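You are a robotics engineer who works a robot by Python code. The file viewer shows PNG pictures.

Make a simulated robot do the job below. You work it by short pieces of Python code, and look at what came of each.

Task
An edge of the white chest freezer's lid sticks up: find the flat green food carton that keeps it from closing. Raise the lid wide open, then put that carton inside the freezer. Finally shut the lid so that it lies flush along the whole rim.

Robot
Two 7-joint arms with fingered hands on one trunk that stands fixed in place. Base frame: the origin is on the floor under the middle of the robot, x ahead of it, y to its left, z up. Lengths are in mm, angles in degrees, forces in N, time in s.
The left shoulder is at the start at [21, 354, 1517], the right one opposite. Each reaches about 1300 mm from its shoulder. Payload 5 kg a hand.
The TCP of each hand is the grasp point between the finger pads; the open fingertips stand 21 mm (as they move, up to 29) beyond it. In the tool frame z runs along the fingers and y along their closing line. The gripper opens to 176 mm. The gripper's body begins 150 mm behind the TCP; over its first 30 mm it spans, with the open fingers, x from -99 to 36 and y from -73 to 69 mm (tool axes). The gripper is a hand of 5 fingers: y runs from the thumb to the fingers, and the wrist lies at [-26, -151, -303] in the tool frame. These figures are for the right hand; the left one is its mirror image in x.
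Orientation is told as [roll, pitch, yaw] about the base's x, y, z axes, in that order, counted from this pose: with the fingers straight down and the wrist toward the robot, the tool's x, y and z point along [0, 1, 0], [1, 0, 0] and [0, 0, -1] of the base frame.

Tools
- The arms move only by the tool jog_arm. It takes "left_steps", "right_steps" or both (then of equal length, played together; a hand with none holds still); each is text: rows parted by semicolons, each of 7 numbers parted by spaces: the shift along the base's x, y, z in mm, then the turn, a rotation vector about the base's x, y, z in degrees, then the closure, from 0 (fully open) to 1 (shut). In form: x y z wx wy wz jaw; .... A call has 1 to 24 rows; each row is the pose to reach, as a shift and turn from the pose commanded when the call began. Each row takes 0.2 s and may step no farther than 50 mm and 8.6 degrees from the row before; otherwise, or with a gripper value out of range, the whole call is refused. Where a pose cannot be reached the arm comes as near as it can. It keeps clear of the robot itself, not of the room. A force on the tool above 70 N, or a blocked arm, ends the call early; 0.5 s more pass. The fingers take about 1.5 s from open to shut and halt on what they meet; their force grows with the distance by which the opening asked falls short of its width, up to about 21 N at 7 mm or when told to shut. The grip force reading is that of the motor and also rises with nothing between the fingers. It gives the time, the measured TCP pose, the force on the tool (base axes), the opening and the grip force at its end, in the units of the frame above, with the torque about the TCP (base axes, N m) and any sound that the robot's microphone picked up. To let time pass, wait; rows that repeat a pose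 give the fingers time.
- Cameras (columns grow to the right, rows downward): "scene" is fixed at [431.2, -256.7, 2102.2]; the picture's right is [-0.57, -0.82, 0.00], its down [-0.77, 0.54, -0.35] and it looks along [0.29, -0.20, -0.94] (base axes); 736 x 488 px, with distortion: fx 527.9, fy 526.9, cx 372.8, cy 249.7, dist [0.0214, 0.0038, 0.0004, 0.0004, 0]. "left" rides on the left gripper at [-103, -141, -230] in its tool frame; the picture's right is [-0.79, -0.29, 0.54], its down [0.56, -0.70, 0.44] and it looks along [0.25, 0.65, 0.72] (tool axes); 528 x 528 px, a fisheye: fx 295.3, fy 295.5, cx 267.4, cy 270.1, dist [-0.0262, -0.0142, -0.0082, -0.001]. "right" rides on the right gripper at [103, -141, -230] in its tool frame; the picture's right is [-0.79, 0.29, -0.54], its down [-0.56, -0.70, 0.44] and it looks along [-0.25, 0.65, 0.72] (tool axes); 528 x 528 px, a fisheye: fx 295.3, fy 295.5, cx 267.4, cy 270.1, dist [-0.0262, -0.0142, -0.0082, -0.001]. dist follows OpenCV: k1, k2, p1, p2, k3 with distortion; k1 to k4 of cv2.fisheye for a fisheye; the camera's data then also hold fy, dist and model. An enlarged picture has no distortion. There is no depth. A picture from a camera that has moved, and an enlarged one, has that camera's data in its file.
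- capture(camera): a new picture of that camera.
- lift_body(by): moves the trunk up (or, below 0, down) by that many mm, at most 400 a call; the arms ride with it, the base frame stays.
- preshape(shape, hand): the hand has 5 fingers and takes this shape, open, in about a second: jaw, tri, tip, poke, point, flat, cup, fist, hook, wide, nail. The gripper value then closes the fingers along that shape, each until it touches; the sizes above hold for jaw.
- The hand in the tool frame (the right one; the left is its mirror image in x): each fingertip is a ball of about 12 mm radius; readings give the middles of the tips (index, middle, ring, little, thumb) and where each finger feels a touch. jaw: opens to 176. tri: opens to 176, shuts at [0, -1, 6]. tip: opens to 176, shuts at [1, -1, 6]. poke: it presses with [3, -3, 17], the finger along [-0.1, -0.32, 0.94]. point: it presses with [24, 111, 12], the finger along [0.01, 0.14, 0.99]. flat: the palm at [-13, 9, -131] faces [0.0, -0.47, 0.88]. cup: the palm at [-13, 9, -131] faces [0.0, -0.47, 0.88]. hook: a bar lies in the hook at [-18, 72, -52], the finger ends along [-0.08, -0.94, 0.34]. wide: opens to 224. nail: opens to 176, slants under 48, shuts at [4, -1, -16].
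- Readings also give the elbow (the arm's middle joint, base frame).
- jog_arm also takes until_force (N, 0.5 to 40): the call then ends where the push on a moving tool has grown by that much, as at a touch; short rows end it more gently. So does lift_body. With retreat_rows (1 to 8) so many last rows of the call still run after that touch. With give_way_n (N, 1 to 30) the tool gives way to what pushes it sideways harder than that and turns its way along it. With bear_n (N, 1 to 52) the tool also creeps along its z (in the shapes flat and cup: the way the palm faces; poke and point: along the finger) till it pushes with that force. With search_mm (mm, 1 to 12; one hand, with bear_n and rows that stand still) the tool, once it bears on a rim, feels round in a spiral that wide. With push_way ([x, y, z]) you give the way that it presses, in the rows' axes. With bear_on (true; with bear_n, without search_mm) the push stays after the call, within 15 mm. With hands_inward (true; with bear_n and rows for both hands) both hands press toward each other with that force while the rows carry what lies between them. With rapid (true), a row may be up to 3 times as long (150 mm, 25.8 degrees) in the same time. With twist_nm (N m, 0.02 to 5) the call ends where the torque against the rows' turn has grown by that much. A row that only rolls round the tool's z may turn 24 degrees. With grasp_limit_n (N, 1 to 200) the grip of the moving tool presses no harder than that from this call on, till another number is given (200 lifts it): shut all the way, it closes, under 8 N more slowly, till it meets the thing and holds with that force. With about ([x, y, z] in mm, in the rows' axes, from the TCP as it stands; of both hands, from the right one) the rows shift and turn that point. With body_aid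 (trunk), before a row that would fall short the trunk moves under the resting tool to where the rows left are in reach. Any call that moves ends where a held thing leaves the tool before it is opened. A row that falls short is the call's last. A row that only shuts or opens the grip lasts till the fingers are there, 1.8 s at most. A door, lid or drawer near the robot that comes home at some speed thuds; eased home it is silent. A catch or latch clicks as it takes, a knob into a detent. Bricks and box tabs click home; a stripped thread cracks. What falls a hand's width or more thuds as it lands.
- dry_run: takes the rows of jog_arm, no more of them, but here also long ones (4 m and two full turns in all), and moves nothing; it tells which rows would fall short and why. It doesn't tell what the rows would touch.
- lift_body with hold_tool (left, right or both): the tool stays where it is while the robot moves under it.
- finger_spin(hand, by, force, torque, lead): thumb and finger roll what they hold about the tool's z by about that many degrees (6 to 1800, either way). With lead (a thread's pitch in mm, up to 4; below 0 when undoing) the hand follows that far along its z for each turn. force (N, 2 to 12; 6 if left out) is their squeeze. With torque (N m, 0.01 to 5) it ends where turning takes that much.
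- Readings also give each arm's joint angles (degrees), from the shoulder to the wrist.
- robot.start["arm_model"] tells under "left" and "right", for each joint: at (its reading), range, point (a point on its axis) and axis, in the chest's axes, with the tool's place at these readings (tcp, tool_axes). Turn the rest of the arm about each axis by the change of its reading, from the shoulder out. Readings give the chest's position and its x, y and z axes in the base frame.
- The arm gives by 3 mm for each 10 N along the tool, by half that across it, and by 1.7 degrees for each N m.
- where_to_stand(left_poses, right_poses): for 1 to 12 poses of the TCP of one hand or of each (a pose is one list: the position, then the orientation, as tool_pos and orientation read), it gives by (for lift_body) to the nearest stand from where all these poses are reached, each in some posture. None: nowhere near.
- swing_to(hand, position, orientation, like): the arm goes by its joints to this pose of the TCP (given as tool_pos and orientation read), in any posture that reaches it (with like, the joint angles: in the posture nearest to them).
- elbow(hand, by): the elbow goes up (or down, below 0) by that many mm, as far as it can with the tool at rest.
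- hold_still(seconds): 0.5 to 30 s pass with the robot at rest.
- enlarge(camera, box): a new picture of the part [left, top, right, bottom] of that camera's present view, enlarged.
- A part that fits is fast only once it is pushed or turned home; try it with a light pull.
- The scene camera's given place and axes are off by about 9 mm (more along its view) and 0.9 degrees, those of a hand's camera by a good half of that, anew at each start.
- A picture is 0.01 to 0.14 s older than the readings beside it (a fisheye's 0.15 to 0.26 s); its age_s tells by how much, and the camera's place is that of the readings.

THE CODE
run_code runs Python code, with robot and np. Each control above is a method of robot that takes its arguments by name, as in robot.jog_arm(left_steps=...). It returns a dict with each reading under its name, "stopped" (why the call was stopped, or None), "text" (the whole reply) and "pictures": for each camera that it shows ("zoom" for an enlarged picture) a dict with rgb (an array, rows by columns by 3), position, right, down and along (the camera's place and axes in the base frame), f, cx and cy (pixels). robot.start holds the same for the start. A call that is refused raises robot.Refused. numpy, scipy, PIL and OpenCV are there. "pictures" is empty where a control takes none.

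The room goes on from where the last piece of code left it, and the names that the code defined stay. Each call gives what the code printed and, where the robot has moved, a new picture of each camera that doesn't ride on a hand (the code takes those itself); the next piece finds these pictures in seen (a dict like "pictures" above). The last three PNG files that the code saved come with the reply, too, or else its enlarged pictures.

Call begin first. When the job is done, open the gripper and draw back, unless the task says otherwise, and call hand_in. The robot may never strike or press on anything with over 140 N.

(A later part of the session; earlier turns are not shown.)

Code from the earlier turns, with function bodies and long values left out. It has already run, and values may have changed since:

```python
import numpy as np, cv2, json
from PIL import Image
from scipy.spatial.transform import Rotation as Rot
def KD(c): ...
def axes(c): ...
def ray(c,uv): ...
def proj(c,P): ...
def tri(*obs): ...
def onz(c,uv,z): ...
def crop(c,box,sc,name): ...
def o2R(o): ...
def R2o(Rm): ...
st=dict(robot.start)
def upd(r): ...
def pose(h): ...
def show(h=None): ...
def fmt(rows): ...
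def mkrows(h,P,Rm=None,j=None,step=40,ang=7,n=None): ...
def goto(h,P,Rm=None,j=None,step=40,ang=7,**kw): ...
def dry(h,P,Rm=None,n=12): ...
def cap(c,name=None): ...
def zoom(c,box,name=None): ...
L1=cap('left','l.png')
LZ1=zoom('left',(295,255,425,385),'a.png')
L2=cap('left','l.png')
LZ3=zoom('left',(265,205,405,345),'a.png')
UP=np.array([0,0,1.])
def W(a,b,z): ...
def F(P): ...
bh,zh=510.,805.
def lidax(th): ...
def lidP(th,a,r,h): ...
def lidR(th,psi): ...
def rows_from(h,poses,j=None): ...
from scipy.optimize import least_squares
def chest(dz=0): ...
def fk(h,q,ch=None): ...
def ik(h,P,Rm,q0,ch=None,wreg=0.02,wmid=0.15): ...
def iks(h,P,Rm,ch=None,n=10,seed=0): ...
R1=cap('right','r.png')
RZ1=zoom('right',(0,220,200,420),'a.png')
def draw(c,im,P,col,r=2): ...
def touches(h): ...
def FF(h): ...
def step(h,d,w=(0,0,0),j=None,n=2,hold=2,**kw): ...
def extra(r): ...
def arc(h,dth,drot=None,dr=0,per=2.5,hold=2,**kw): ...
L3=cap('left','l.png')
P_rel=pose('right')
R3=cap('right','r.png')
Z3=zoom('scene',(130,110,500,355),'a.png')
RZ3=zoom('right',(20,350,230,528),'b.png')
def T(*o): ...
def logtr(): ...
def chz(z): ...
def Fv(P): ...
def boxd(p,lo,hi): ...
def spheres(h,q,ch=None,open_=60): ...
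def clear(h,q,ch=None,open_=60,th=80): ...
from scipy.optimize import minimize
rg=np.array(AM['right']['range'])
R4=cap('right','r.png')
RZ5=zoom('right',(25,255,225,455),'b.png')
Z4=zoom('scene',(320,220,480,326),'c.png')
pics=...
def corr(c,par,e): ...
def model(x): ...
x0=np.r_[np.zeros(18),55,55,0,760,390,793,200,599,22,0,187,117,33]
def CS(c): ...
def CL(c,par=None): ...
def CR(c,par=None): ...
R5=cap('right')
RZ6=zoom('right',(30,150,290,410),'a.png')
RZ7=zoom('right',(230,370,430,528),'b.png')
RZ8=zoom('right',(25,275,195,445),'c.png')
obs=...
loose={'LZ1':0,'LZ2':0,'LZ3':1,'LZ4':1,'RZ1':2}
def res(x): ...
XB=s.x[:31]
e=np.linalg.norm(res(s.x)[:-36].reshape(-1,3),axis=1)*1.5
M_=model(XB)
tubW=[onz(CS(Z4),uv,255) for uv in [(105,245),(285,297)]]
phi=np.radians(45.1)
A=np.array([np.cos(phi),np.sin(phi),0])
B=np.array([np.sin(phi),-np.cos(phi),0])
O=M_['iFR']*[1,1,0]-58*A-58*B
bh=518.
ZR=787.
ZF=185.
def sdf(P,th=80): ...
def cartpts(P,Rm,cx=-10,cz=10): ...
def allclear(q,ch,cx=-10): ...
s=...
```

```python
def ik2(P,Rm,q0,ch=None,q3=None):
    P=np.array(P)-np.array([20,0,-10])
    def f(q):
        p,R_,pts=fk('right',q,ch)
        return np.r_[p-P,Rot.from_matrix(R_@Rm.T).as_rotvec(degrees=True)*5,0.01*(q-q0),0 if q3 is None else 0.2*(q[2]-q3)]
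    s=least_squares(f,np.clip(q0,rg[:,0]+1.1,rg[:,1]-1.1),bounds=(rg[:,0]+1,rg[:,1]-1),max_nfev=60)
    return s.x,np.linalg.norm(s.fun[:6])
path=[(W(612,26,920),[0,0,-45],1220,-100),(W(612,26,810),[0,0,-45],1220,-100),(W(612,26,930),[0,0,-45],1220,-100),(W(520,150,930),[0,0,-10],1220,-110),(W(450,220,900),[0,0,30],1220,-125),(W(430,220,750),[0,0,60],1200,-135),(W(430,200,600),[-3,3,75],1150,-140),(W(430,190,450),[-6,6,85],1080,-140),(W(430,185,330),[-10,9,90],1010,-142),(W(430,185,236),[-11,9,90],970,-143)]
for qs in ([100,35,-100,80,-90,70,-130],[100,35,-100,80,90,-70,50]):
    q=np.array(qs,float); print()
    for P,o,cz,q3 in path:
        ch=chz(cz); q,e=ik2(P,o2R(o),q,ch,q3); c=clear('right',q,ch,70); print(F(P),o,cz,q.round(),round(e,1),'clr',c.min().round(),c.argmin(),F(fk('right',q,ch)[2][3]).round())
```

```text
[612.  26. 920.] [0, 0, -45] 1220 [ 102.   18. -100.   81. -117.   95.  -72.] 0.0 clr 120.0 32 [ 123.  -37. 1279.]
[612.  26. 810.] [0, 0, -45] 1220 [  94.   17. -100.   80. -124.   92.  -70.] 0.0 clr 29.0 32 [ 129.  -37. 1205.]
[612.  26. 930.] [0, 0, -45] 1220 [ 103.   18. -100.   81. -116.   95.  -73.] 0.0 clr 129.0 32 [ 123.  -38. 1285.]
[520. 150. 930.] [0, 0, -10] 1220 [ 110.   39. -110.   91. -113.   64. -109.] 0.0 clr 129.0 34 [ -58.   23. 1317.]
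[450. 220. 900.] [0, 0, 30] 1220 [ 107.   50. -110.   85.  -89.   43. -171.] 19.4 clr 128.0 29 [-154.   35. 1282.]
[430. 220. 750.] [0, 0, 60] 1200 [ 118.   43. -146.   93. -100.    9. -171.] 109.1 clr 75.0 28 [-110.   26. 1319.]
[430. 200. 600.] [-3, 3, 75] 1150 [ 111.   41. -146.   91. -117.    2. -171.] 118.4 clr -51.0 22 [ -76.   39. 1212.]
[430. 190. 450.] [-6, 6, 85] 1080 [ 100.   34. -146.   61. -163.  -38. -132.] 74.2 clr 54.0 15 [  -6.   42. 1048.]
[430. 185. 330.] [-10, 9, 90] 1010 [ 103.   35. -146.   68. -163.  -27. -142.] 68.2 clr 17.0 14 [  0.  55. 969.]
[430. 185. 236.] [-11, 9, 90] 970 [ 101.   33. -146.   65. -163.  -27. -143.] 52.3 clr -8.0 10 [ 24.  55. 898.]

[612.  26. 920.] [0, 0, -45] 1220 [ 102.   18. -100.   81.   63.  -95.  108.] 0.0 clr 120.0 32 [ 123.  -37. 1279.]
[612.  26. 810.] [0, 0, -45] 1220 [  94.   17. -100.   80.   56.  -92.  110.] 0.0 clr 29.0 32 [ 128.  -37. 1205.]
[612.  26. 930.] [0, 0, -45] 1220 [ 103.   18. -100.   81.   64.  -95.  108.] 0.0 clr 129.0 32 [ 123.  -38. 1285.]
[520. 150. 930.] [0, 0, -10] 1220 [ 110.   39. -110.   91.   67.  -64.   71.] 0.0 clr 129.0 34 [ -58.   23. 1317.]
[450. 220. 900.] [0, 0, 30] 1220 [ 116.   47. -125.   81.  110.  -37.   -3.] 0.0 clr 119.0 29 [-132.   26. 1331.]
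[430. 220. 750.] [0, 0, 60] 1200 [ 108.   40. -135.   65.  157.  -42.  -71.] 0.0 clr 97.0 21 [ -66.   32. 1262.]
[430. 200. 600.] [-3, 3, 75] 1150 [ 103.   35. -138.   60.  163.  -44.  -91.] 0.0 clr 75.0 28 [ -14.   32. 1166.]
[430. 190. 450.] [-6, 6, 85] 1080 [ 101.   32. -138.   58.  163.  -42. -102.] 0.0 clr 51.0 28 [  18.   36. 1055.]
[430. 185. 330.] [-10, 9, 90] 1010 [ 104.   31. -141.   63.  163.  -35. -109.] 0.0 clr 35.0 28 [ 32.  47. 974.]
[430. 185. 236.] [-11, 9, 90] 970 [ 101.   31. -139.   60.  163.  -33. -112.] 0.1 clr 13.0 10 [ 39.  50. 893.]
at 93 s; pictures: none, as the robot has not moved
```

```python
def cartpts(P,Rm,cx=-10,cz=10):
    if MODE=='top': return np.array([P+Rm@np.array([cx+sx*92,sy*59,cz+sz*16]) for sx in(-1,0,1) for sy in(-1,0,1) for sz in(-1,1)])
    return np.array([P+Rm@np.array([cx+sx*92,sy*16,48+sz*59]) for sx in(-1,0,1) for sy in(-1,1) for sz in(-1,1)])
def allclear(q,ch,cx=-5):
    S,P,Rm,pts=spheres('right',q,ch,85 if MODE=='top' else 50); C=cartpts(P,Rm,cx)
    return np.r_[sdf(S[:,:3])-S[:,3],sdf(C)],C,P,Rm,pts
for MODE,tilt in (('top',17),('edge',2),('edge',30)):
 for cz in (1060,1000,950):
  for q3min in (-140,-125):
    ch=chz(cz); best=None
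    for q0 in ([101,31,-139,60,150,-33,-90],[105,28,-139,65,100,-14,40],[101,31,-139,60,130,-40,-40]):
        def cf(x):
            c,C,P,Rm,pts=allclear(x[:7],ch); return np.r_[(c-x[7])/10,(-Rm[2,2]-np.cos(np.radians(tilt)))*100,(ZF-C[:,2].min())/10,(Fv(P)[0,:2]-100)/10]
        bd=[(a+4,b-4) for a,b in rg]+[(-100,100)]; bd[2]=(q3min,0); bd[4]=(-150,155)
        s=minimize(lambda x:-x[7]/10,list(q0)+[0],constraints=[{'type':'ineq','fun':cf}],bounds=bd,method='SLSQP',options={'maxiter':60})
        if cf(s.x).min()>-0.2 and (best is None or s.fun<best.fun): best=s
    if best is not None:
        s=best; c,C,P,Rm,pts=allclear(s.x[:7],ch); print(MODE,cz,tilt,'clr %.0f'%s.x[7],'TCP',F(P).round(),R2o(Rm).round(),'q',s.x[:7].round(),'elb',F(pts[3]).round(),'wr',F(pts[5]).round())
```

```text
top 1060 17 clr -26 TCP [418. 265. 241.] [-14.   9.  43.] q [  83.   28. -131.   48.  127.  -13.  -44.] elb [ 36.   5. 895.] wr [304. 198. 570.]
top 1060 17 clr -74 TCP [391. 281. 145.] [  8.  15. -61.] q [ 62.  10. -49.   6.  31. -39.  74.] elb [ 126. -119.  765.] wr [330. 184. 481.]
top 1000 17 clr 18 TCP [397. 168. 239.] [ 9. 15. 48.] q [  95.   29. -138.   54.  155.  -33.  -57.] elb [ 46.  35. 895.] wr [315. 228. 573.]
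top 1000 17 clr 1 TCP [448. 232. 239.] [-11.  13.  72.] q [  90.   29. -125.   49.  138.  -31.  -82.] elb [ 45.  27. 864.] wr [348. 226. 577.]
top 950 17 clr 27 TCP [438. 185. 239.] [-11.  12.  90.] q [ 106.   31. -140.   65.  155.  -30. -103.] elb [ 47.  58. 900.] wr [341. 207. 576.]
top 950 17 clr 2 TCP [444. 159. 231.] [ 3. 17. 60.] q [  99.   31. -125.   60.  126.  -37.  -48.] elb [ 49.  50. 854.] wr [385. 199. 573.]
edge 1060 2 clr 12 TCP [467. 203. 295.] [-2.  1. 47.] q [  85.   31. -125.   51.  155.  -22.  -70.] elb [ 17.  18. 913.] wr [310. 211. 611.]
edge 1060 2 clr 12 TCP [467. 203. 295.] [-2.  1. 47.] q [  85.   31. -125.   51.  155.  -22.  -70.] elb [ 17.  18. 913.] wr [310. 211. 611.]
edge 1000 2 clr 30 TCP [497. 238. 295.] [-2.  1. 40.] q [  97.   31. -133.   56.  155.  -17.  -58.] elb [ 38.  41. 911.] wr [336. 227. 611.]
edge 1000 2 clr 19 TCP [509. 274. 294.] [-1.  2. 27.] q [  93.   30. -125.   52.  123.  -17.  -21.] elb [ 41.  35. 887.] wr [353. 234. 612.]
edge 950 2 clr 31 TCP [496. 233. 294.] [-1.  1. 42.] q [ 108.   33. -138.   65.  155.  -16.  -56.] elb [ 32.  63. 916.] wr [338. 230. 611.]
edge 950 2 clr 17 TCP [494. 151. 294.] [-1.  1. 86.] q [ 101.   31. -125.   55.  154.  -47.  -96.] elb [ 52.  52. 869.] wr [384. 245. 611.]
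edge 1060 30 clr 44 TCP [361. 195. 309.] [-13.  13. 132.] q [  90.   29. -135.   46.  155.  -57. -150.] elb [ 35.  20. 942.] wr [299. 259. 646.]
edge 1060 30 clr 21 TCP [484. 201. 318.] [19.  8. 13.] q [  86.   30. -125.   47.  149.  -24.  -23.] elb [ 24.  17. 916.] wr [313. 231. 626.]
edge 1000 30 clr 48 TCP [423. 195. 304.] [-8. 10. 96.] q [ 100.   31. -135.   56.  155.  -43. -109.] elb [ 40.  44. 931.] wr [338. 243. 640.]
edge 1000 30 clr 30 TCP [499. 202. 313.] [14. 10. 26.] q [  95.   30. -125.   50.  141.  -31.  -27.] elb [ 44.  36. 897.] wr [359. 247. 632.]
edge 950 30 clr 53 TCP [445. 194. 303.] [-7. 10. 86.] q [ 110.   32. -139.   65.  155.  -37.  -97.] elb [ 40.  62. 932.] wr [351. 235. 638.]
edge 950 30 clr 40 TCP [448. 201. 304.] [-10.  18. 128.] q [ 104.   31. -125.   59.  133.  -56. -124.] elb [ 52.  56. 894.] wr [401. 234. 649.]
at 93 s; pictures: none, as the robot has not moved
```

```python
MODE='top'
Rp=o2R([0,0,-44.9])
goto('right',W(612,26,900),Rp,j=0.1)
upd(robot.hold_still(seconds=1)); show('right'); print(F(pose('right')[0]),st['right_fingertips'])
R6=cap('right','r.png')
im=R6['rgb'].copy(); draw(CR(R6),im,[M_[k] for k in ('cFL','cFR','cBL','cBR','bFL','bFR')],(255,0,0),1)
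Image.fromarray(im).resize((1056,1056),Image.BICUBIC).save('r.png')
```

```text
right t 94.8 pos [912.0, -163.5, 899.0] ori [0.0, 0.0, -44.8] F [0.0, 0.0, 0.1] T [-0.03, 0.03, 0.0] w 159.5 gf 0.1 elb [525.8, -470.0, 1241.2] J [96.9, 17.4, -95.1, 80.4, 57.0, -97.0, 106.8] stop None
ERR 6.0 ["right joints allow a turn about the tool's z of: [60.0, -150.0]"]
right t 95.8 pos [912.2, -164.6, 898.6] ori [0.0, 0.0, -44.8] F [0.0, -1.2, 0.2] T [-0.01, 0.02, 0.0] w 159.5 gf 0.1 elb [526.2, -467.3, 1243.1] J [96.9, 17.5, -95.1, 80.5, 57.0, -97.0, 106.8] stop None
[617.   25.2 898.6] [[10.6, 91.3, 7.5], [-18.8, 90.6, 6.6], [-48.4, 91.4, 0.1], [-74.9, 92.4, -28.7], [0.4, -92.6, 4.5]]
at 96 s; pictures: scene, r.png
```

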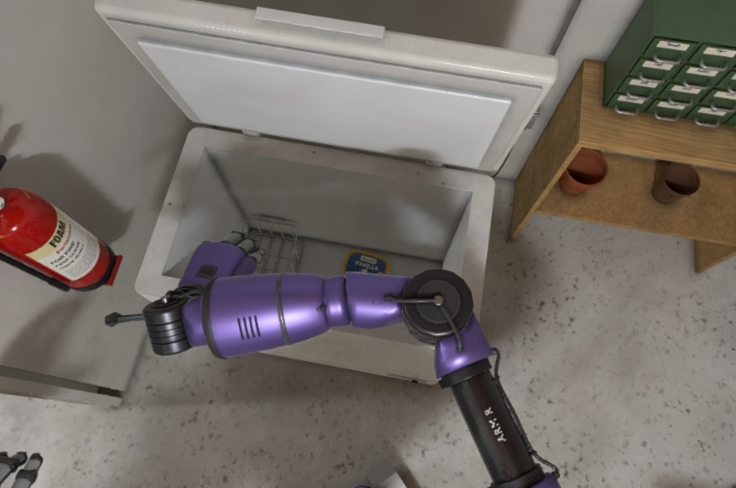

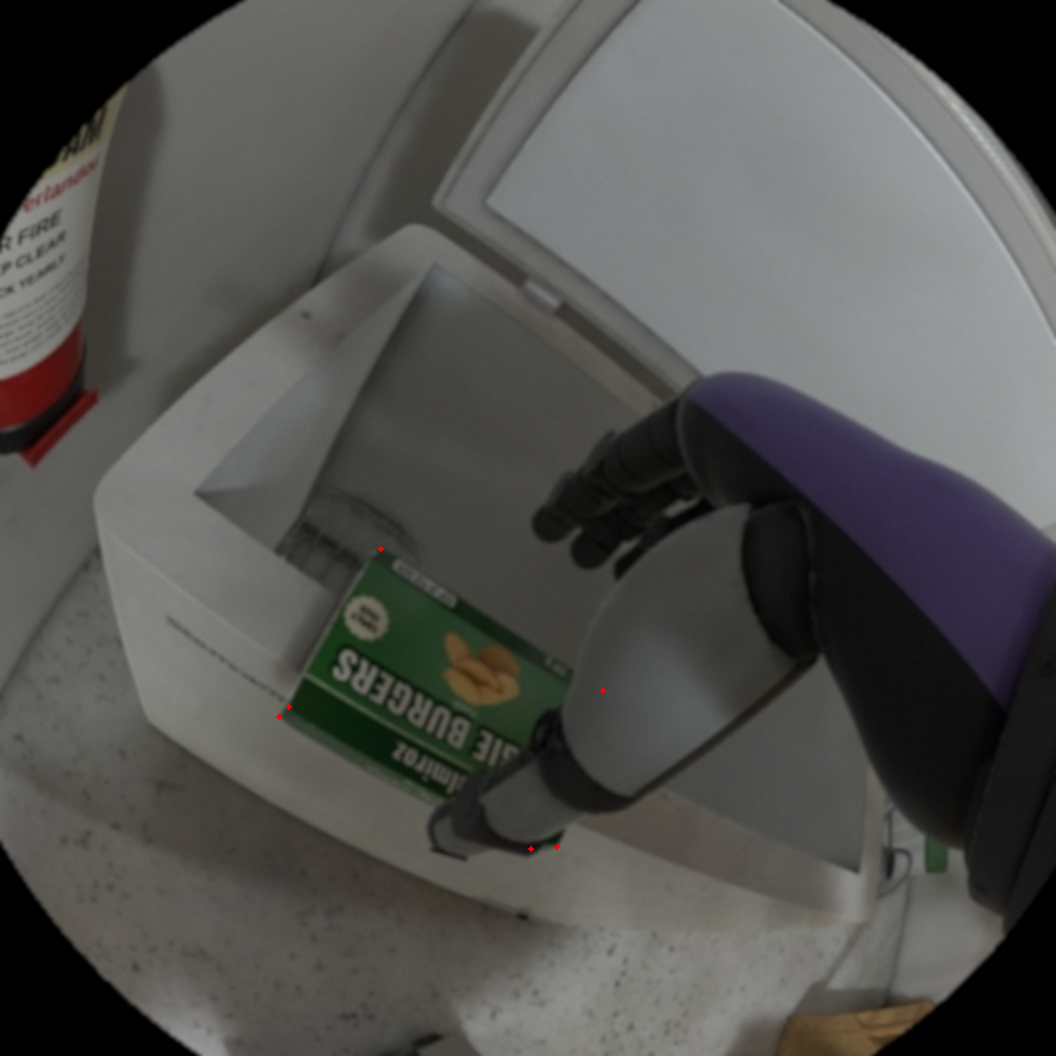

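```python
goto('right',W(612,26.5,810),Rp,step=15,until_force=5)
r=step('right',[0,0,0]); 
if not st['stopped'] and abs(pose('right')[0][2]-810)<4:
    r=step('right',[0,0,0],j=1.0,n=1,hold=8,grasp_limit_n=16)
    print(st['right_fingertips'])
R7=cap('right','r.png')
```

```text
right t 100.5 pos [906.2, -169.2, 813.3] ori [-0.1, 0.1, -44.7] F [-0.3, 0.7, 0.0] T [0.01, 0.0, 0.0] w 159.5 gf 0.1 elb [526.3, -471.2, 1201.0] J [91.0, 17.5, -97.4, 79.9, 52.7, -93.0, 109.5] stop None
ERR 4.7 ["right joints allow a turn about the tool's z of: [60.0, -160.0]"]
[609.8  24.2 812.9] F [ 0.2 -0.1  0.2] T [0.01, -0.01, 0.02] w 159.5 gf 0.0 None ['left_mean force: [0.1, -0.28, 0.18]', 'right_mean force: [-0.02, 0.16, -0.03]']
[609.9  25.6 813.8] F [-0.8 -0.3  0.4] T [-0.02, -0.01, 0.03] w 118.2 gf 15.9 None ['left_mean force: [-0.17, 0.12, -0.14]', 'right_mean force: [-0.04, 0.04, 0.14]', 'right_touch: [[9.2, 60.6, 6.9], [-18.9, 60.5, 7.6], [-47.5, 59.0, 0.5], -, [0.7, -64.7, 5.6]]']
[[10.4, 70.0, 7.3], [-18.8, 69.8, 7.2], [-47.6, 70.3, 0.1], [-74.0, 67.7, -21.7], [0.4, -74.9, 5.0]]
at 105 s; pictures: scene, r.png
```

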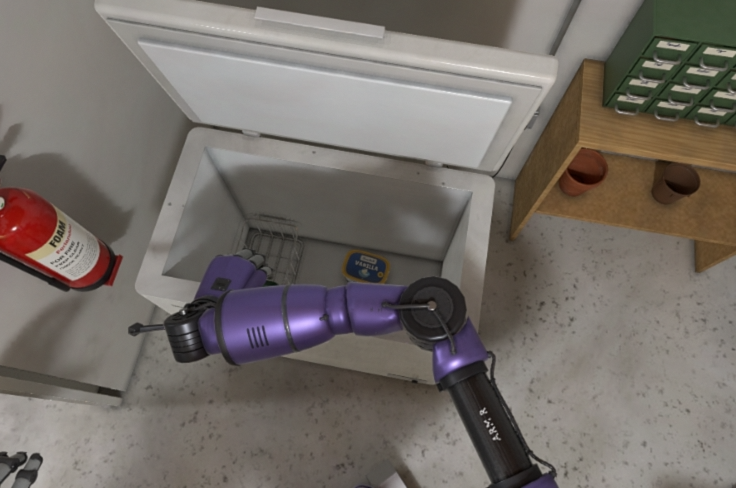

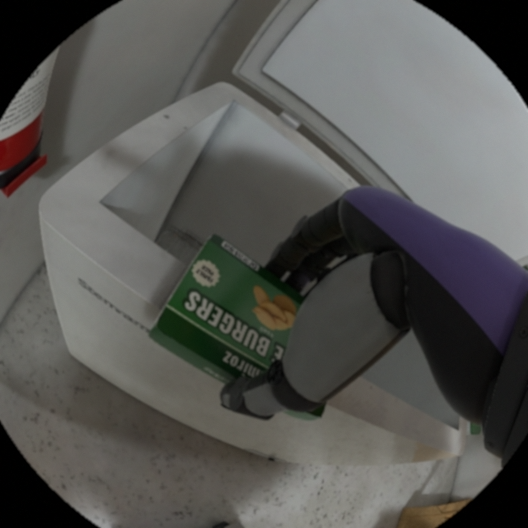

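```python
r=step('right',20*UP,n=4)
r=step('right',70*UP,n=6)
R8=cap('right','r.png')
```

```text
[608.   26.1 834.1] F [ 0.1 -0.1 -2.4] T [0.01, -0.01, -0.01] w 118.3 gf 15.8 None ['left_mean force: [-0.39, 0.04, 0.01]', 'right_mean force: [0.18, -0.08, -3.24]', 'right_touch: [[9.9, 59.7, 6.8], [-18.3, 60.6, 7.2], [-48.1, 58.6, -0.5], -, [0.2, -63.4, 4.7]]']
[609.4  25.8 902.6] F [-1.1  0.2 -3.2] T [0.0, -0.04, -0.02] w 118.3 gf 16.2 None ['left_mean force: [-0.12, 0.3, -0.01]', 'right_mean force: [-0.06, -0.05, -2.7]', 'right_touch: [[11.3, 59.8, 7.5], [-18.7, 60.0, 7.1], [-48.4, 59.5, 1.0], -, [0.4, -63.7, 4.9]]']
at 108 s; pictures: scene, r.png
```

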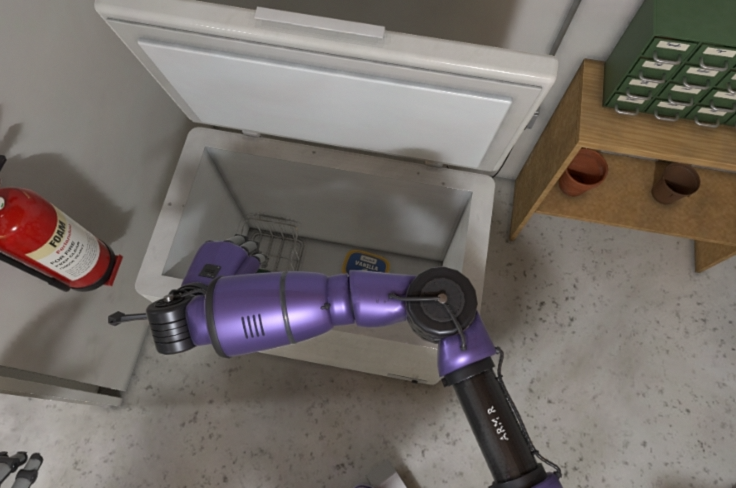

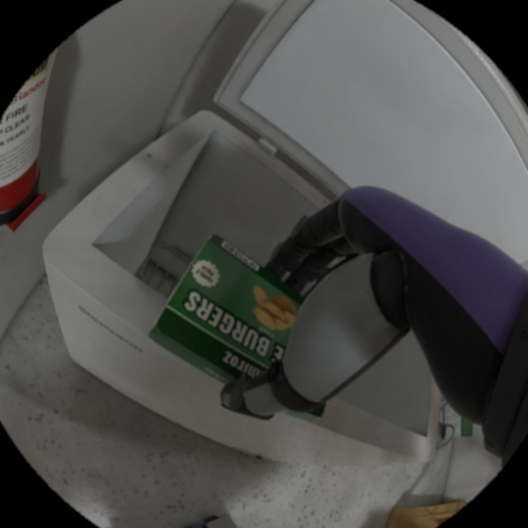

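```python
def nowclear(th=80,open_=72):
    q=st['right_joint angles']; Pf,Rf,pts=fk('right',q); P,Rm=pose('right')
    e1=np.array(st['right_elbow'])-pts[3]; wr=P+Rm@np.array([-26,-151,-303.]); e2=wr-pts[5]
    S=[];nm=[]
    for s in np.linspace(0.3,1,12): S.append((*(pts[1]+(pts[3]+e1-pts[1])*s),48 if s<0.85 else 65)); nm.append('upper' if s<0.85 else 'elbow')
    u=(pts[5]-pts[4]); Lf=np.linalg.norm(u); u/=Lf
    for s in np.linspace(-100,Lf,30):
        k=(s+147)/(Lf+147); S.append((*(pts[4]+u*s+e1*(1-k)+e2*k),47 if s<60 else (64 if s<Lf-40 else 55))); nm.append('fore')
    for p,r_,n_ in [((103,-141,-230),28,'cam'),((40,-148,-265),15,'cam'),((-26,-110,-250),50,'hand'),((-26,-70,-200),50,'hand'),((0,-20,-150),45,'hand'),((-55,-20,-150),45,'hand'),((10,30+open_/3,-100),25,'hand'),((-70,30+open_/3,-100),25,'hand'),((10,open_+10,-45),15,'hand'),((-75,open_+10,-55),15,'hand'),((10,open_,6),13,'hand'),((-48,open_,0),13,'hand'),((0,-open_,5),13,'hand'),((0,-open_*0.6-45,-70),25,'hand')]:
        S.append((*(P+Rm@np.array(p)),r_)); nm.append(n_)
    C=cartpts(P,Rm,0,11)
    for c in C: S.append((*c,0)); nm.append('carton')
    S=np.array(S); d=sdf(S[:,:3],th)-S[:,3]; nm=np.array(nm)
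    out={n:int(d[nm==n].min()) for n in dict.fromkeys(nm)}
    print('TCP',F(P),st['right_orientation'],'q',np.round(q),'elb',F(st['right_elbow']).round(),'wr',F(wr).round(),'chest',st['chest position'],'\n   clr',{str(k):v for k,v in out.items()},'low %.0f'%C[:,2].min(),'F',FF('right'),'w',st['right_grip_width'],st['stopped'])
    return out
def go(P,o,step=25,ang=5,hold=2,**kw):
    rows=mkrows('right',P,o2R(o),None,step,ang); rows+=[rows[-1]]*hold
    assert len(rows)<=24
    r=upd(robot.jog_arm(right_steps=fmt(rows),**kw)); c=nowclear(); e=[x for x in extra(r) if 'mean force' not in x and 'touch:' not in x]
    if e: print('  ',e)
    return c
go(W(520,170,920),[0,0,-10]); go(W(450,230,880),[0,0,30]); go(W(450,220,760),[0,3,55])
```

```text
TCP [520.7 170.6 923.6] [0.1, -0.2, -10.2] q [ 98.  41. -94.  89.  59. -70.  65.] elb [ -60.   36. 1248.] wr [ 412.   61. 1226.] chest [37.5, 0.8, 1224.2] 
   clr {'upper': 415, 'elbow': 302, 'fore': 269, 'cam': 338, 'hand': 128, 'carton': 110} low 896 F [-0.1  0.7 -2.8] w 118.2 None
TCP [448.2 231.1 877.1] [0.1, 0.2, 29.8] q [ 91.  51. -88.  80.  88. -51.  -1.] elb [-151.   39. 1206.] wr [ 297.  217. 1181.] chest [37.7, 1.0, 1225.4] 
   clr {'upper': 403, 'elbow': 331, 'fore': 141, 'cam': 249, 'hand': 111, 'carton': 93} low 850 F [ 0.6  0.1 -3.7] w 118.2 None
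TCP [449.5 219.8 760.3] [-0.3, 3.2, 55.5] q [ 82.  43. -84.  64. 105. -56. -43.] elb [ -91.   33. 1142.] wr [ 322.  268. 1071.] chest [38.6, -0.6, 1225.8] 
   clr {'upper': 340, 'elbow': 300, 'fore': 109, 'cam': 197, 'hand': 122, 'carton': 60} low 730 F [-0.1  0.4 -2.4] w 118.2 None
at 115 s; pictures: scene
```

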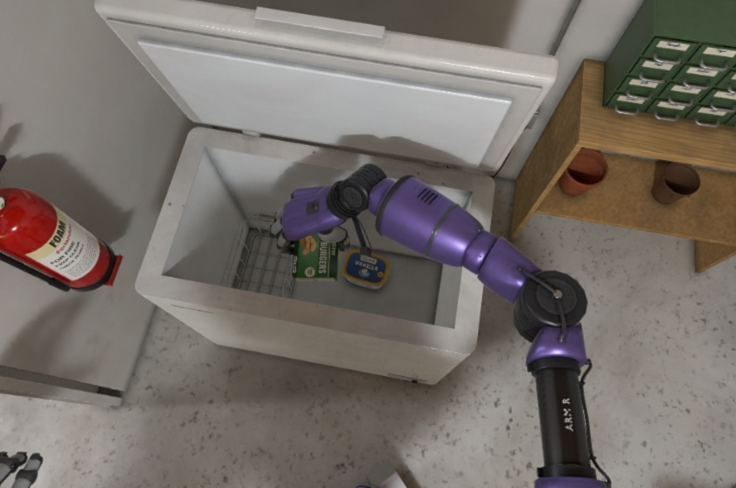

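```python
goto('left',[760,150,1160],o2R([0,-38,-72]))
def elb(by):
    r=upd(robot.elbow(hand='right',by=by)); c=nowclear(); print('  ',[x for x in extra(r) if 'mean force' not in x and 'touch:' not in x]); return c
def lift(by,**kw):
    r=upd(robot.lift_body(by=by,**kw)); logtr(); c=nowclear(); print('  ',[x for x in extra(r) if 'mean force' not in x and 'touch:' not in x]); return c
elb(150)
lift(-60)
L4=cap('left','l.png')
```

```text
left t 118.1 pos [765.6, 147.9, 1159.1] ori [-0.3, -38.1, -71.6] F [0.5, 0.7, -0.6] T [-0.03, 0.02, -0.01] w 176.2 gf 0.0 elb [373.8, 682.0, 1053.0] J [62.7, 43.6, -33.4, 104.4, 105.0, -57.0, -27.4] stop None
ERR 6.0 ["left joints allow a turn about the tool's z of: [150.0, -180.0]"]
TCP [451.4 221.3 759.9] [-0.2, 3.2, 55.4] q [ 108.   34. -140.   64.  159.  -38.  -66.] elb [ -24.   24. 1298.] wr [ 324.  270. 1071.] chest [38.9, -0.9, 1226.9] 
   clr {'upper': 417, 'elbow': 305, 'fore': 108, 'cam': 198, 'hand': 123, 'carton': 62} low 729 F [ 0.5  1.3 -3.9] w 117.9 None
   []
[-324.0, 477.0] [  43.2    0.1 1166. ] pitch 7.4
TCP [450.6 217.6 711.8] [-0.2, 3.4, 55.4] q [ 73.  42. -63.  66.  91. -65. -40.] elb [ -83.   29. 1023.] wr [ 324.  266. 1023.] chest [43.2, 0.1, 1166.0] 
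   clr {'upper': 238, 'elbow': 184, 'fore': 120, 'cam': 153, 'hand': 115, 'carton': 58} low 681 F [ 2.5  5.2 18.5] w 117.3 None
   []
at 122 s; pictures: scene, l.png
```

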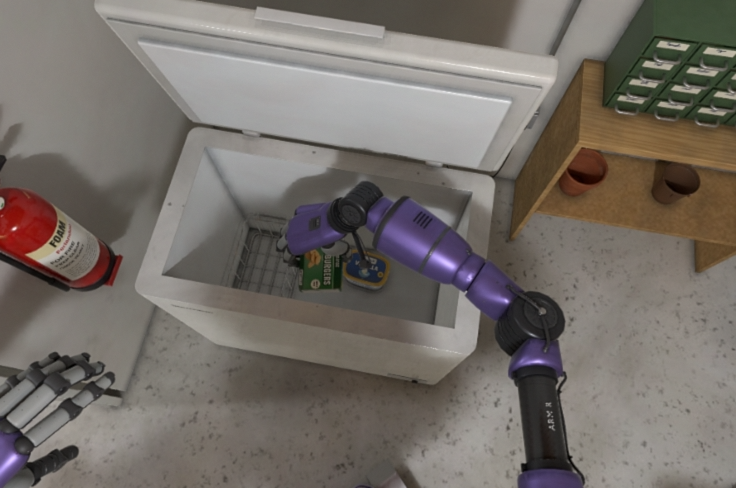

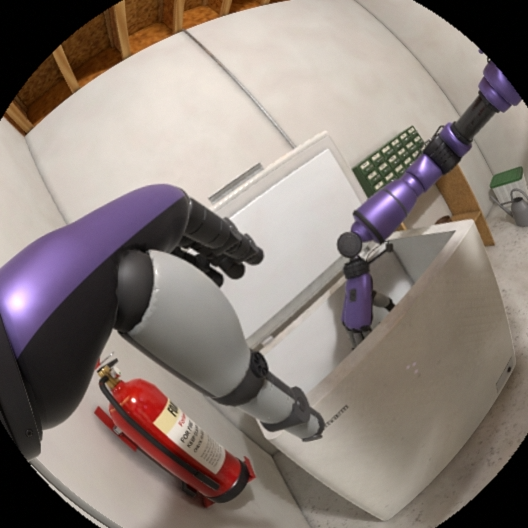

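```python
r=upd(robot.hold_still(seconds=1)); nowclear(); print(extra(r))
R9=cap('right','r.png')
go(W(450,215,860),[0,3,50]); elb(120); 
```

```text
TCP [451.7 218.  700.6] [-0.2, 3.4, 55.4] q [ 73.  42. -63.  66.  90. -65. -40.] elb [ -89.   29. 1020.] wr [ 326.  266. 1012.] chest [47.4, 0.3, 1165.8] 
   clr {'upper': 237, 'elbow': 184, 'fore': 121, 'cam': 143, 'hand': 114, 'carton': 58} low 670 F [ 0.  -0.4 -3.6] w 117.3 None
['left_mean force: [-0.12, 0.23, 0.3]', 'right_mean force: [-0.03, 0.01, -3.08]', 'right_touch: [[10.5, 60.8, 6.9], [-18.2, 60.1, 7.4], [-47.1, 59.5, -0.3], -, [-0.2, -62.4, 5.8]]']
TCP [446.7 218.8 859.2] [0.2, 2.8, 50.1] q [ 81.  45. -60.  72.  89. -73. -28.] elb [-100.   41. 1078.] wr [ 314.  258. 1169.] chest [47.6, 0.1, 1163.4] 
   clr {'upper': 281, 'elbow': 242, 'fore': 103, 'cam': 214, 'hand': 121, 'carton': 76} low 829 F [-0.   0.3 -3.4] w 117.3 None
TCP [447.4 217.5 859.5] [0.1, 2.7, 50.1] q [ 105.   48. -101.   72.  114.  -55.  -32.] elb [-115.   50. 1204.] wr [ 314.  256. 1169.] chest [47.5, -0.2, 1164.6] 
   clr {'upper': 380, 'elbow': 309, 'fore': 104, 'cam': 216, 'hand': 122, 'carton': 76} low 830 F [ 0.3  0.8 -3.3] w 117.3 None
   []
at 127 s; pictures: scene, r.png
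```

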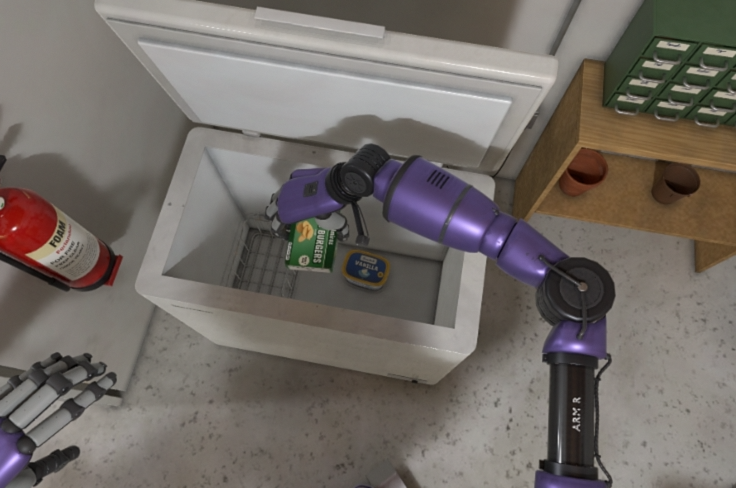

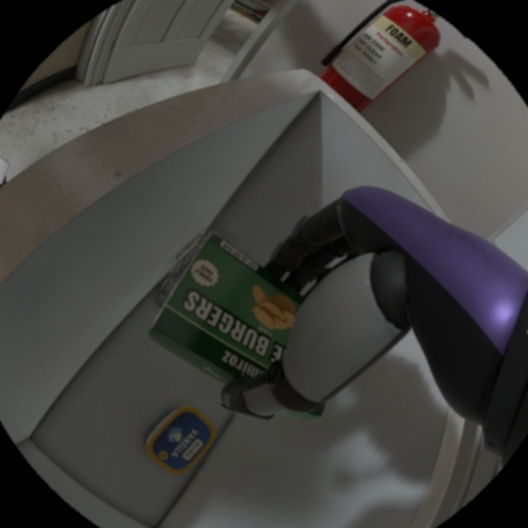

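```python
print('fBR',T((CR(R9),(156,524)),(CR(RZ7,R5),(91,142))),'fFR',[F(onz(CR(R9),(30,440),z)) for z in (160,185,210)])
print('tub',T((CR(R9),(164,456)),(CS(Z4),(278,250))),[F(onz(CR(R9),uv,255)) for uv in [(145,440),(183,403),(217,435),(178,477)]])
print(F(onz(CR(R9),(320,92),787)))
lift(-50,hold_tool='both')
```

```text
fBR (array([103.9, 408.4, 272.7]), [4.3, 4.3]) fFR [array([ 47. ,  60.3, 160. ]), array([ 55.2,  62.8, 185. ]), array([ 63.4,  65.4, 210. ])]
tub (array([283.4, 310.7, 322.6]), [0.9, 0.9]) [array([286.8, 273.6, 255. ]), array([418.2, 294.6, 255. ]), array([401.4, 408.7, 255. ]), array([253.1, 386.4, 255. ])]
[808.1  59.6 787. ]
[-274.0, 527.0] [  56.1    0.  1117.6] pitch 9.7
TCP [449.3 217.6 859.3] [0.2, 2.8, 50.1] q [ 110.   48. -101.   74.  114.  -58.  -30.] elb [-116.   51. 1179.] wr [ 316.  256. 1169.] chest [56.1, -0.0, 1117.6] 
   clr {'upper': 352, 'elbow': 313, 'fore': 104, 'cam': 215, 'hand': 122, 'carton': 76} low 829 F [ 1.3  0.1 -3.3] w 117.3 None
   []
at 128 s; pictures: scene
```

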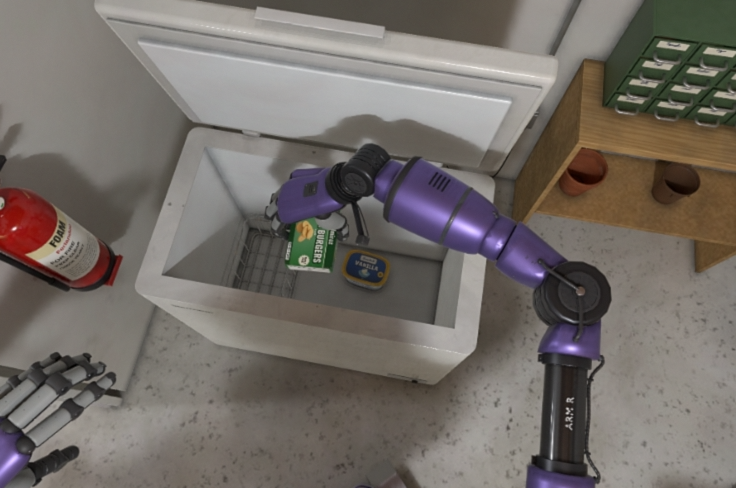

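```python
for i in range(3):
    c=lift(-50,hold_tool='both')
    if st['stopped'] or min(c.values())<60: break
show('left')
```

```text
[-224.0, 577.0] [  67.2    0.5 1064.8] pitch 12.5
TCP [448.8 217.8 859.6] [0.2, 2.8, 50.1] q [ 116.   49. -100.   75.  114.  -62.  -28.] elb [-119.   56. 1147.] wr [ 316.  257. 1170.] chest [67.2, 0.5, 1064.8] 
   clr {'upper': 317, 'elbow': 303, 'fore': 104, 'cam': 215, 'hand': 122, 'carton': 76} low 829 F [-0.8  0.5 -3.4] w 117.3 None
   []
[-174.0, 627.0] [  78.4   -0.4 1017.3] pitch 15.4
TCP [447.4 217.5 860.6] [0.1, 2.8, 50.1] q [122.  50. -98.  76. 114. -66. -26.] elb [-117.   63. 1114.] wr [ 314.  256. 1171.] chest [78.4, -0.4, 1017.3] 
   clr {'upper': 281, 'elbow': 270, 'fore': 104, 'cam': 216, 'hand': 122, 'carton': 76} low 831 F [-0.6 -0.1 -3.7] w 117.3 None
   []
[-124.0, 677.0] [ 92.6  -1.  965.8] pitch 18.9
TCP [446.4 218.  860.5] [0.1, 2.7, 50.1] q [128.  50. -96.  76. 114. -70. -25.] elb [-113.   69. 1080.] wr [ 313.  256. 1170.] chest [92.6, -1.0, 965.8] 
   clr {'upper': 243, 'elbow': 235, 'fore': 104, 'cam': 215, 'hand': 122, 'carton': 76} low 831 F [ 0.5 -0.8 -3.2] w 117.3 None
   []
left t 133.0 pos [760.8, 149.5, 1099.8] ori [0.0, -38.2, -71.5] F [-0.3, -0.4, 1.0] T [0.02, -0.04, 0.03] w 176.2 gf 0.2 elb [509.1, 621.0, 859.4] J [89.4, 33.9, -20.6, 103.8, 98.5, -75.3, -8.8] stop None
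at 133 s; pictures: scene
```

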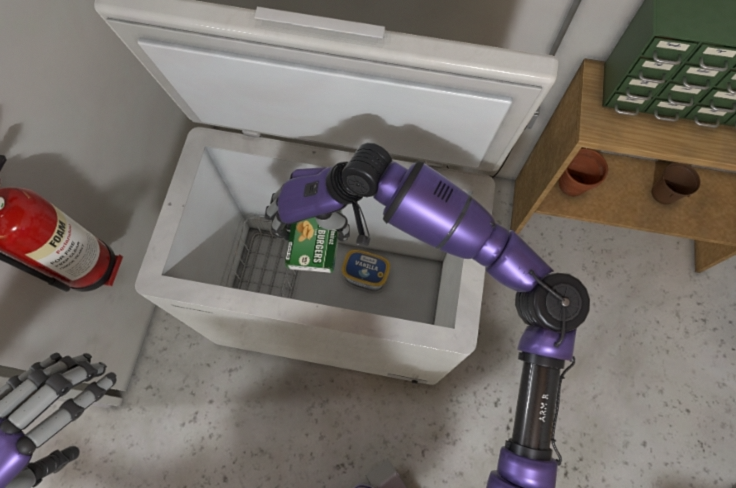

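```python
q=st['right_joint angles']; Pf,Rf,pts=fk('right',q); P,Rm=pose('right')
print('e1',(np.array(st['right_elbow'])-pts[3]).round(),'e2',(P+Rm@np.array([-26,-151,-303.])-pts[5]).round(),'eP',(P-Pf).round(),Rot.from_matrix(Rm@Rf.T).as_rotvec(degrees=True).round(1))
ch=chest()
def plan(zlow,q0,tilt=17,q3min=-140,q5max=150,yaw=None):
    def cf(x):
        c,C,P,Rm,pts=allclear(x[:7],ch,0); return np.r_[(c-x[7])/10,(-Rm[2,2]-np.cos(np.radians(tilt)))*100,(zlow-C[:,2].min())/10,(Fv(P)[0,:2]-100)/10]
    bd=[(a+4,b-4) for a,b in rg]+[(-100,100)]; bd[2]=(q3min,0); bd[4]=(-150,q5max); bd[5]=(-110,-20)
    s=minimize(lambda x:-x[7]/10+1e-4*np.sum((x[:7]-q0)**2),list(q0)+[0],constraints=[{'type':'ineq','fun':cf}],bounds=bd,method='SLSQP',options={'maxiter':100})
    c,C,P,Rm,pts=allclear(s.x[:7],ch,0); print(zlow,'ok' if cf(s.x).min()>-0.2 else 'BAD','clr %.0f'%s.x[7],'TCP',F(P).round(),R2o(Rm).round(),'q',s.x[:7].round(),'elb',F(pts[3]).round(),'wr',F(pts[5]).round())
    return s.x[:7],P,R2o(Rm)
for tilt in (12,20):
  for q3min in (-144,-135,-125):
    plan(185,np.array([104,31,-140,63,150,-30,-90.]),tilt,q3min,158)
q=np.array([104,31,-140,63,150,-30,-90.]); PL=[]
for z in (185,220,270,330,400,480,570,660):
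    q,P,o=plan(z,q,18,-138,155); PL.append((P,o))
```

```text
e1 [ 7. -0. -5.] e2 [ 22.  -0. -18.] eP [ 18.  -0. -19.] [ 0.1  0.8 -0.1]
185 ok clr 17 TCP [446. 172. 231.] [ 7. 10. 49.] q [ 100.   29. -138.   57.  158.  -29.  -60.] elb [ 55.  46. 879.] wr [339. 225. 560.]
185 ok clr 16 TCP [445. 182. 231.] [-7. 10. 83.] q [ 100.   30. -135.   57.  155.  -34.  -97.] elb [ 53.  47. 877.] wr [349. 219. 566.]
185 ok clr -29 TCP [521. 115. 232.] [-12.  -3.  83.] q [  93.   33. -121.   61.  158.  -29. -106.] elb [ 23.  44. 832.] wr [354. 175. 536.]
185 ok clr 26 TCP [440. 186. 244.] [-14.  12.  90.] q [ 104.   31. -139.   65.  155.  -27. -105.] elb [ 42.  55. 907.] wr [334. 198. 579.]
185 ok clr 23 TCP [431. 185. 241.] [-10.  15.  94.] q [ 102.   31. -135.   62.  146.  -34. -100.] elb [ 44.  52. 894.] wr [350. 204. 581.]
185 ok clr -69 TCP [635. 100. 245.] [-19.  -6.  80.] q [  90.   26. -115.   58.  154.  -20. -104.] elb [ 74.  20. 807.] wr [432. 126. 534.]
185 ok clr 25 TCP [438. 186. 242.] [-13.  13.  91.] q [ 103.   31. -138.   64.  152.  -29. -103.] elb [ 43.  54. 903.] wr [339. 201. 580.]
220 ok clr 27 TCP [439. 188. 278.] [-13.  12.  90.] q [ 107.   33. -138.   68.  150.  -29. -100.] elb [ 27.  61. 929.] wr [335. 202. 614.]
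270 ok clr 50 TCP [410. 214. 326.] [-10.  15.  83.] q [ 111.   36. -138.   71.  140.  -32.  -84.] elb [  4.  68. 963.] wr [325. 219. 667.]
330 ok clr 88 TCP [412. 252. 384.] [-8. 16. 97.] q [ 114.   34. -138.   62.  147.  -47. -101.] elb [ 24.  63. 981.] wr [347. 274. 727.]
400 ok clr 91 TCP [406. 252. 418.] [-6. 14. 95.] q [ 116.   35. -137.   62.  149.  -51.  -99.] elb [ 12.  65. 997.] wr [339. 290. 759.]
480 ok clr 91 TCP [406. 252. 418.] [-6. 14. 95.] q [ 116.   35. -137.   62.  149.  -51.  -99.] elb [ 12.  65. 997.] wr [339. 290. 759.]
570 ok clr 91 TCP [406. 252. 418.] [-6. 14. 95.] q [ 116.   35. -137.   62.  149.  -51.  -99.] elb [ 12.  65. 997.] wr [339. 290. 759.]
660 ok clr 91 TCP [406. 252. 418.] [-6. 14. 95.] q [ 116.   35. -137.   62.  149.  -51.  -99.] elb [ 12.  65. 997.] wr [339. 290. 759.]
at 133 s; pictures: none, as the robot has not moved
```

```python
go(W(430,235,760),[-4,8,68]); elb(150)
go(W(420,240,650),[-6,12,80])
```

```text
TCP [430.7 235.6 758.6] [-4.0, 8.1, 67.4] q [122.  49. -96.  73. 115. -72. -46.] elb [ -97.   78. 1037.] wr [ 334.  280. 1081.] chest [94.5, -0.4, 960.7] 
   clr {'upper': 206, 'elbow': 194, 'fore': 95, 'cam': 199, 'hand': 117, 'carton': 70} low 717 F [-0.4 -0.2 -3.9] w 117.2 None
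TCP [430.9 235.  757.6] [-4.0, 8.0, 67.8] q [ 147.   37. -145.   73.  153.  -55.  -64.] elb [ -57.   26. 1191.] wr [ 334.  281. 1080.] chest [94.7, 0.3, 960.4] 
   clr {'upper': 307, 'elbow': 315, 'fore': 95, 'cam': 199, 'hand': 116, 'carton': 69} low 716 F [ 0.7  0.7 -4.1] w 117.3 None
   []
TCP [421.6 240.5 650.9] [-6.1, 12.0, 79.8] q [ 133.   43. -128.   74.  134.  -59.  -69.] elb [ -67.   62. 1089.] wr [348. 283. 980.] chest [96.5, -0.6, 957.6] 
   clr {'upper': 237, 'elbow': 229, 'fore': 110, 'cam': 140, 'hand': 98, 'carton': 74} low 603 F [ 1.8  0.4 -9.5] w 117.2 None
at 139 s; pictures: scene
```

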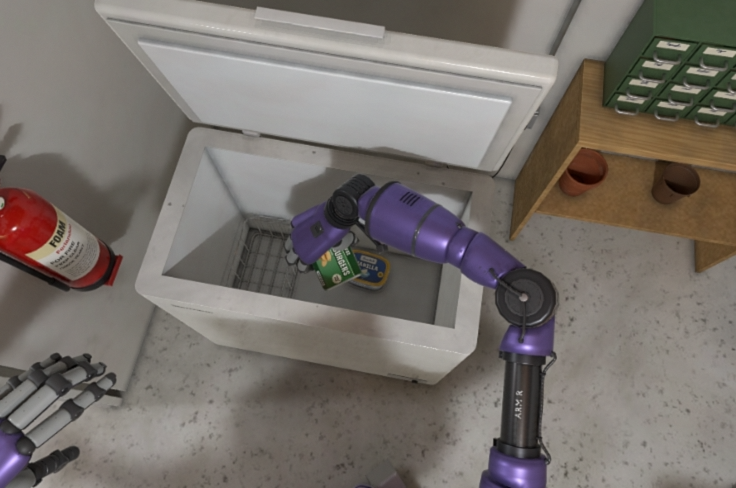

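```python
upd(robot.hold_still(seconds=0.5)); nowclear()
go(W(420,240,610),[-6,12,82],step=25,hold=0)
go(W(420,240,570),[-6,12,84],step=25,hold=0)
elb(60)
go(W(420,240,550),[-6,12,84],step=25,hold=0)
go(W(420,240,530),[-6,12,84],step=25,hold=0)
upd(robot.hold_still(seconds=0.5)); nowclear()
```

```text
TCP [422.  241.3 652.7] [-6.0, 11.8, 80.0] q [ 133.   43. -128.   73.  134.  -59.  -69.] elb [ -62.   64. 1091.] wr [348. 286. 981.] chest [94.2, 0.5, 958.7] 
   clr {'upper': 238, 'elbow': 230, 'fore': 108, 'cam': 143, 'hand': 99, 'carton': 75} low 605 F [-0.9 -0.2 -2.4] w 117.2 None
TCP [419.7 238.8 604.2] [-5.9, 12.4, 82.2] q [ 126.   44. -122.   74.  129.  -59.  -70.] elb [ -64.   75. 1052.] wr [351. 284. 934.] chest [95.3, -0.0, 960.9] 
   clr {'upper': 209, 'elbow': 197, 'fore': 117, 'cam': 119, 'hand': 95, 'carton': 73} low 556 F [ 1.8 -0.3 -9.4] w 117.1 None
TCP [419.6 240.4 576.7] [-5.8, 11.9, 83.6] q [ 124.   44. -122.   72.  130.  -58.  -73.] elb [ -59.   76. 1036.] wr [350. 290. 905.] chest [94.8, 0.4, 958.1] 
   clr {'upper': 196, 'elbow': 182, 'fore': 117, 'cam': 117, 'hand': 96, 'carton': 74} low 529 F [ 0.1  0.1 -3.5] w 117.1 None
TCP [420.  239.1 580.1] [-6.3, 11.4, 84.0] q [ 133.   38. -142.   72.  150.  -51.  -84.] elb [ -24.   58. 1102.] wr [347. 288. 908.] chest [92.5, 0.1, 960.9] 
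   clr {'upper': 241, 'elbow': 233, 'fore': 118, 'cam': 117, 'hand': 94, 'carton': 73} low 532 F [ 0.6 -1.2  0.7] w 117.0 None
   []
TCP [418.  242.7 541. ] [-5.4, 12.4, 83.7] q [ 127.   40. -135.   71.  142.  -52.  -80.] elb [ -28.   69. 1062.] wr [352. 292. 870.] chest [93.9, -0.6, 959.5] 
   clr {'upper': 211, 'elbow': 200, 'fore': 121, 'cam': 116, 'hand': 98, 'carton': 77} low 494 F [ 0.4  1.1 -5.9] w 117.0 None
TCP [418.8 236.7 534.4] [-6.1, 12.0, 84.1] q [ 126.   40. -133.   72.  139.  -52.  -79.] elb [ -33.   71. 1051.] wr [349. 285. 863.] chest [94.3, -0.0, 961.2] 
   clr {'upper': 204, 'elbow': 190, 'fore': 126, 'cam': 110, 'hand': 91, 'carton': 71} low 486 F [ 0.4  0.7 -3. ] w 117.0 None
TCP [419.6 236.7 536.3] [-6.2, 11.9, 84.1] q [ 126.   41. -133.   72.  139.  -52.  -79.] elb [ -34.   72. 1052.] wr [349. 285. 865.] chest [94.4, -0.2, 961.3] 
   clr {'upper': 204, 'elbow': 191, 'fore': 127, 'cam': 110, 'hand': 91, 'carton': 71} low 488 F [-1.   0.1 -3.5] w 117.0 None
at 145 s; pictures: scene
```

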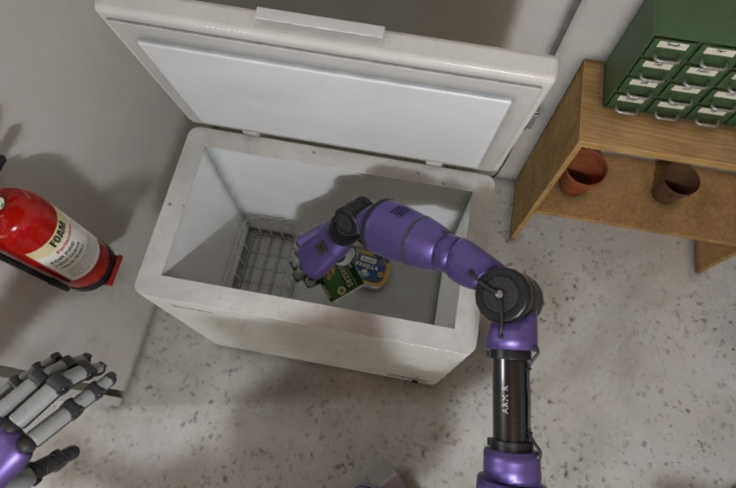

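```python
elb(60); upd(robot.hold_still(seconds=0.5)); nowclear()
r=upd(robot.jog_arm(right_steps=fmt([[0,0,0,0,0,0,1]]*5))); nowclear()
r=upd(robot.jog_arm(right_steps=fmt([[0,0,-10,0,0,0,1]]),until_force=4)); nowclear()
upd(robot.hold_still(seconds=0.5)); nowclear()
L4=cap('left'); LZ=zoom('left',(330,150,500,320),'a.png')
```

```text
TCP [418.3 238.8 535.7] [-6.3, 11.9, 84.1] q [ 131.   36. -145.   72.  153.  -48.  -87.] elb [ -11.   58. 1088.] wr [348. 287. 864.] chest [94.2, 0.5, 960.2] 
   clr {'upper': 230, 'elbow': 221, 'fore': 125, 'cam': 112, 'hand': 93, 'carton': 73} low 487 F [-0.6  0.1 -1.6] w 117.0 None
   ['right hand out of reach, approached as far as the arm can: row 1']
TCP [419.6 238.3 536.7] [-6.3, 12.0, 84.1] q [ 131.   36. -145.   72.  153.  -48.  -87.] elb [  -9.   58. 1087.] wr [349. 286. 866.] chest [93.6, -0.3, 960.9] 
   clr {'upper': 229, 'elbow': 220, 'fore': 127, 'cam': 111, 'hand': 92, 'carton': 73} low 488 F [ 0.1 -0.8 -1.6] w 117.0 None
TCP [419.2 238.1 535.4] [-6.3, 11.9, 84.1] q [ 131.   36. -145.   72.  153.  -48.  -87.] elb [  -9.   58. 1087.] wr [348. 286. 864.] chest [94.0, -0.4, 960.7] 
   clr {'upper': 229, 'elbow': 220, 'fore': 126, 'cam': 111, 'hand': 92, 'carton': 72} low 487 F [-0.3 -0.6 -2.9] w 117.0 None
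TCP [420.5 236.2 522.7] [-6.3, 11.9, 84.1] q [ 130.   36. -144.   72.  152.  -47.  -87.] elb [  -7.   56. 1080.] wr [350. 284. 851.] chest [94.0, -0.5, 960.7] 
   clr {'upper': 224, 'elbow': 213, 'fore': 123, 'cam': 109, 'hand': 90, 'carton': 71} low 474 F [ 0.3 -0.6 -3.4] w 117.0 None
TCP [420.4 236.2 522.8] [-6.4, 11.9, 84.1] q [ 130.   36. -144.   72.  152.  -47.  -87.] elb [  -6.   58. 1080.] wr [349. 284. 851.] chest [94.0, -0.4, 960.7] 
   clr {'upper': 224, 'elbow': 213, 'fore': 123, 'cam': 109, 'hand': 90, 'carton': 71} low 474 F [ 0.3  0.4 -2.3] w 117.0 None
at 149 s; pictures: scene, a.png
```

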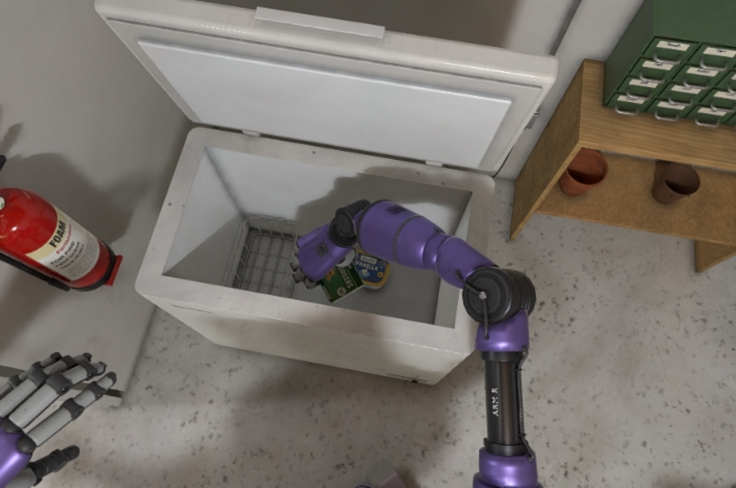

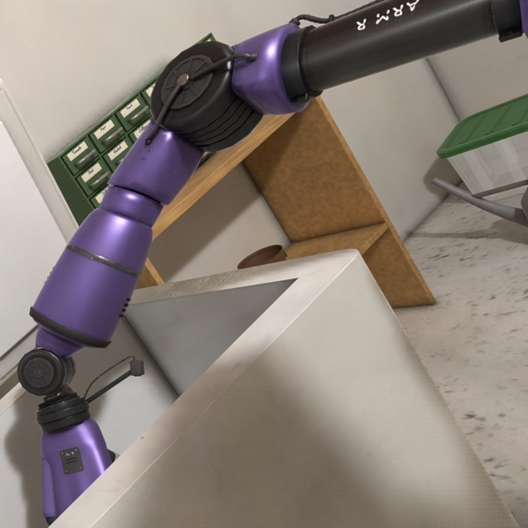

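```python
def armS():
    q=st['right_joint angles']; Pf,Rf,pts=fk('right',q); P,Rm=pose('right')
    e1=np.array(st['right_elbow'])-pts[3]; wr=P+Rm@np.array([-26,-151,-303.]); e2=wr-pts[5]; S=[]
    for s in np.linspace(0.3,1,8): S.append((*(pts[1]+(pts[3]+e1-pts[1])*s),48 if s<0.85 else 65))
    u=(pts[5]-pts[4]); Lf=np.linalg.norm(u); u/=Lf
    for s in np.linspace(-100,Lf,12):
        k=(s+147)/(Lf+147); S.append((*(pts[4]+u*s+e1*(1-k)+e2*k),47 if s<60 else (64 if s<Lf-40 else 55)))
    S.append((*(P+Rm@np.array([103,-141,-230.])),28))
    return np.array(S)
def overlay(c,name,sc=2):
    im=cv2.resize(c['rgb'],None,fx=sc,fy=sc,interpolation=cv2.INTER_CUBIC); S=armS()
    for s,uv in zip(S,proj(c,S[:,:3])):
        d=(s[:3]-c['position'])@c['along']; cv2.circle(im,(int(uv[0]*sc),int(uv[1]*sc)),int(c['f']*s[3]/d*sc),(255,255,0),1)
    for pts in ([W(58,450,787),W(58,58,787),W(500,58,787)],[W(0,508,787),W(0,0,787),W(500,0,787)]):
        cv2.polylines(im,[(proj(c,pts)*sc).astype(np.int32)],False,(255,0,0),1)
    Image.fromarray(im).save(name)
overlay(CL(LZ,L4),'a.png')
Zs=zoom('scene',(270,170,570,370)); overlay(CS(Zs),'b.png',1)
```

```text
at 149 s; pictures: a.png, b.png
```

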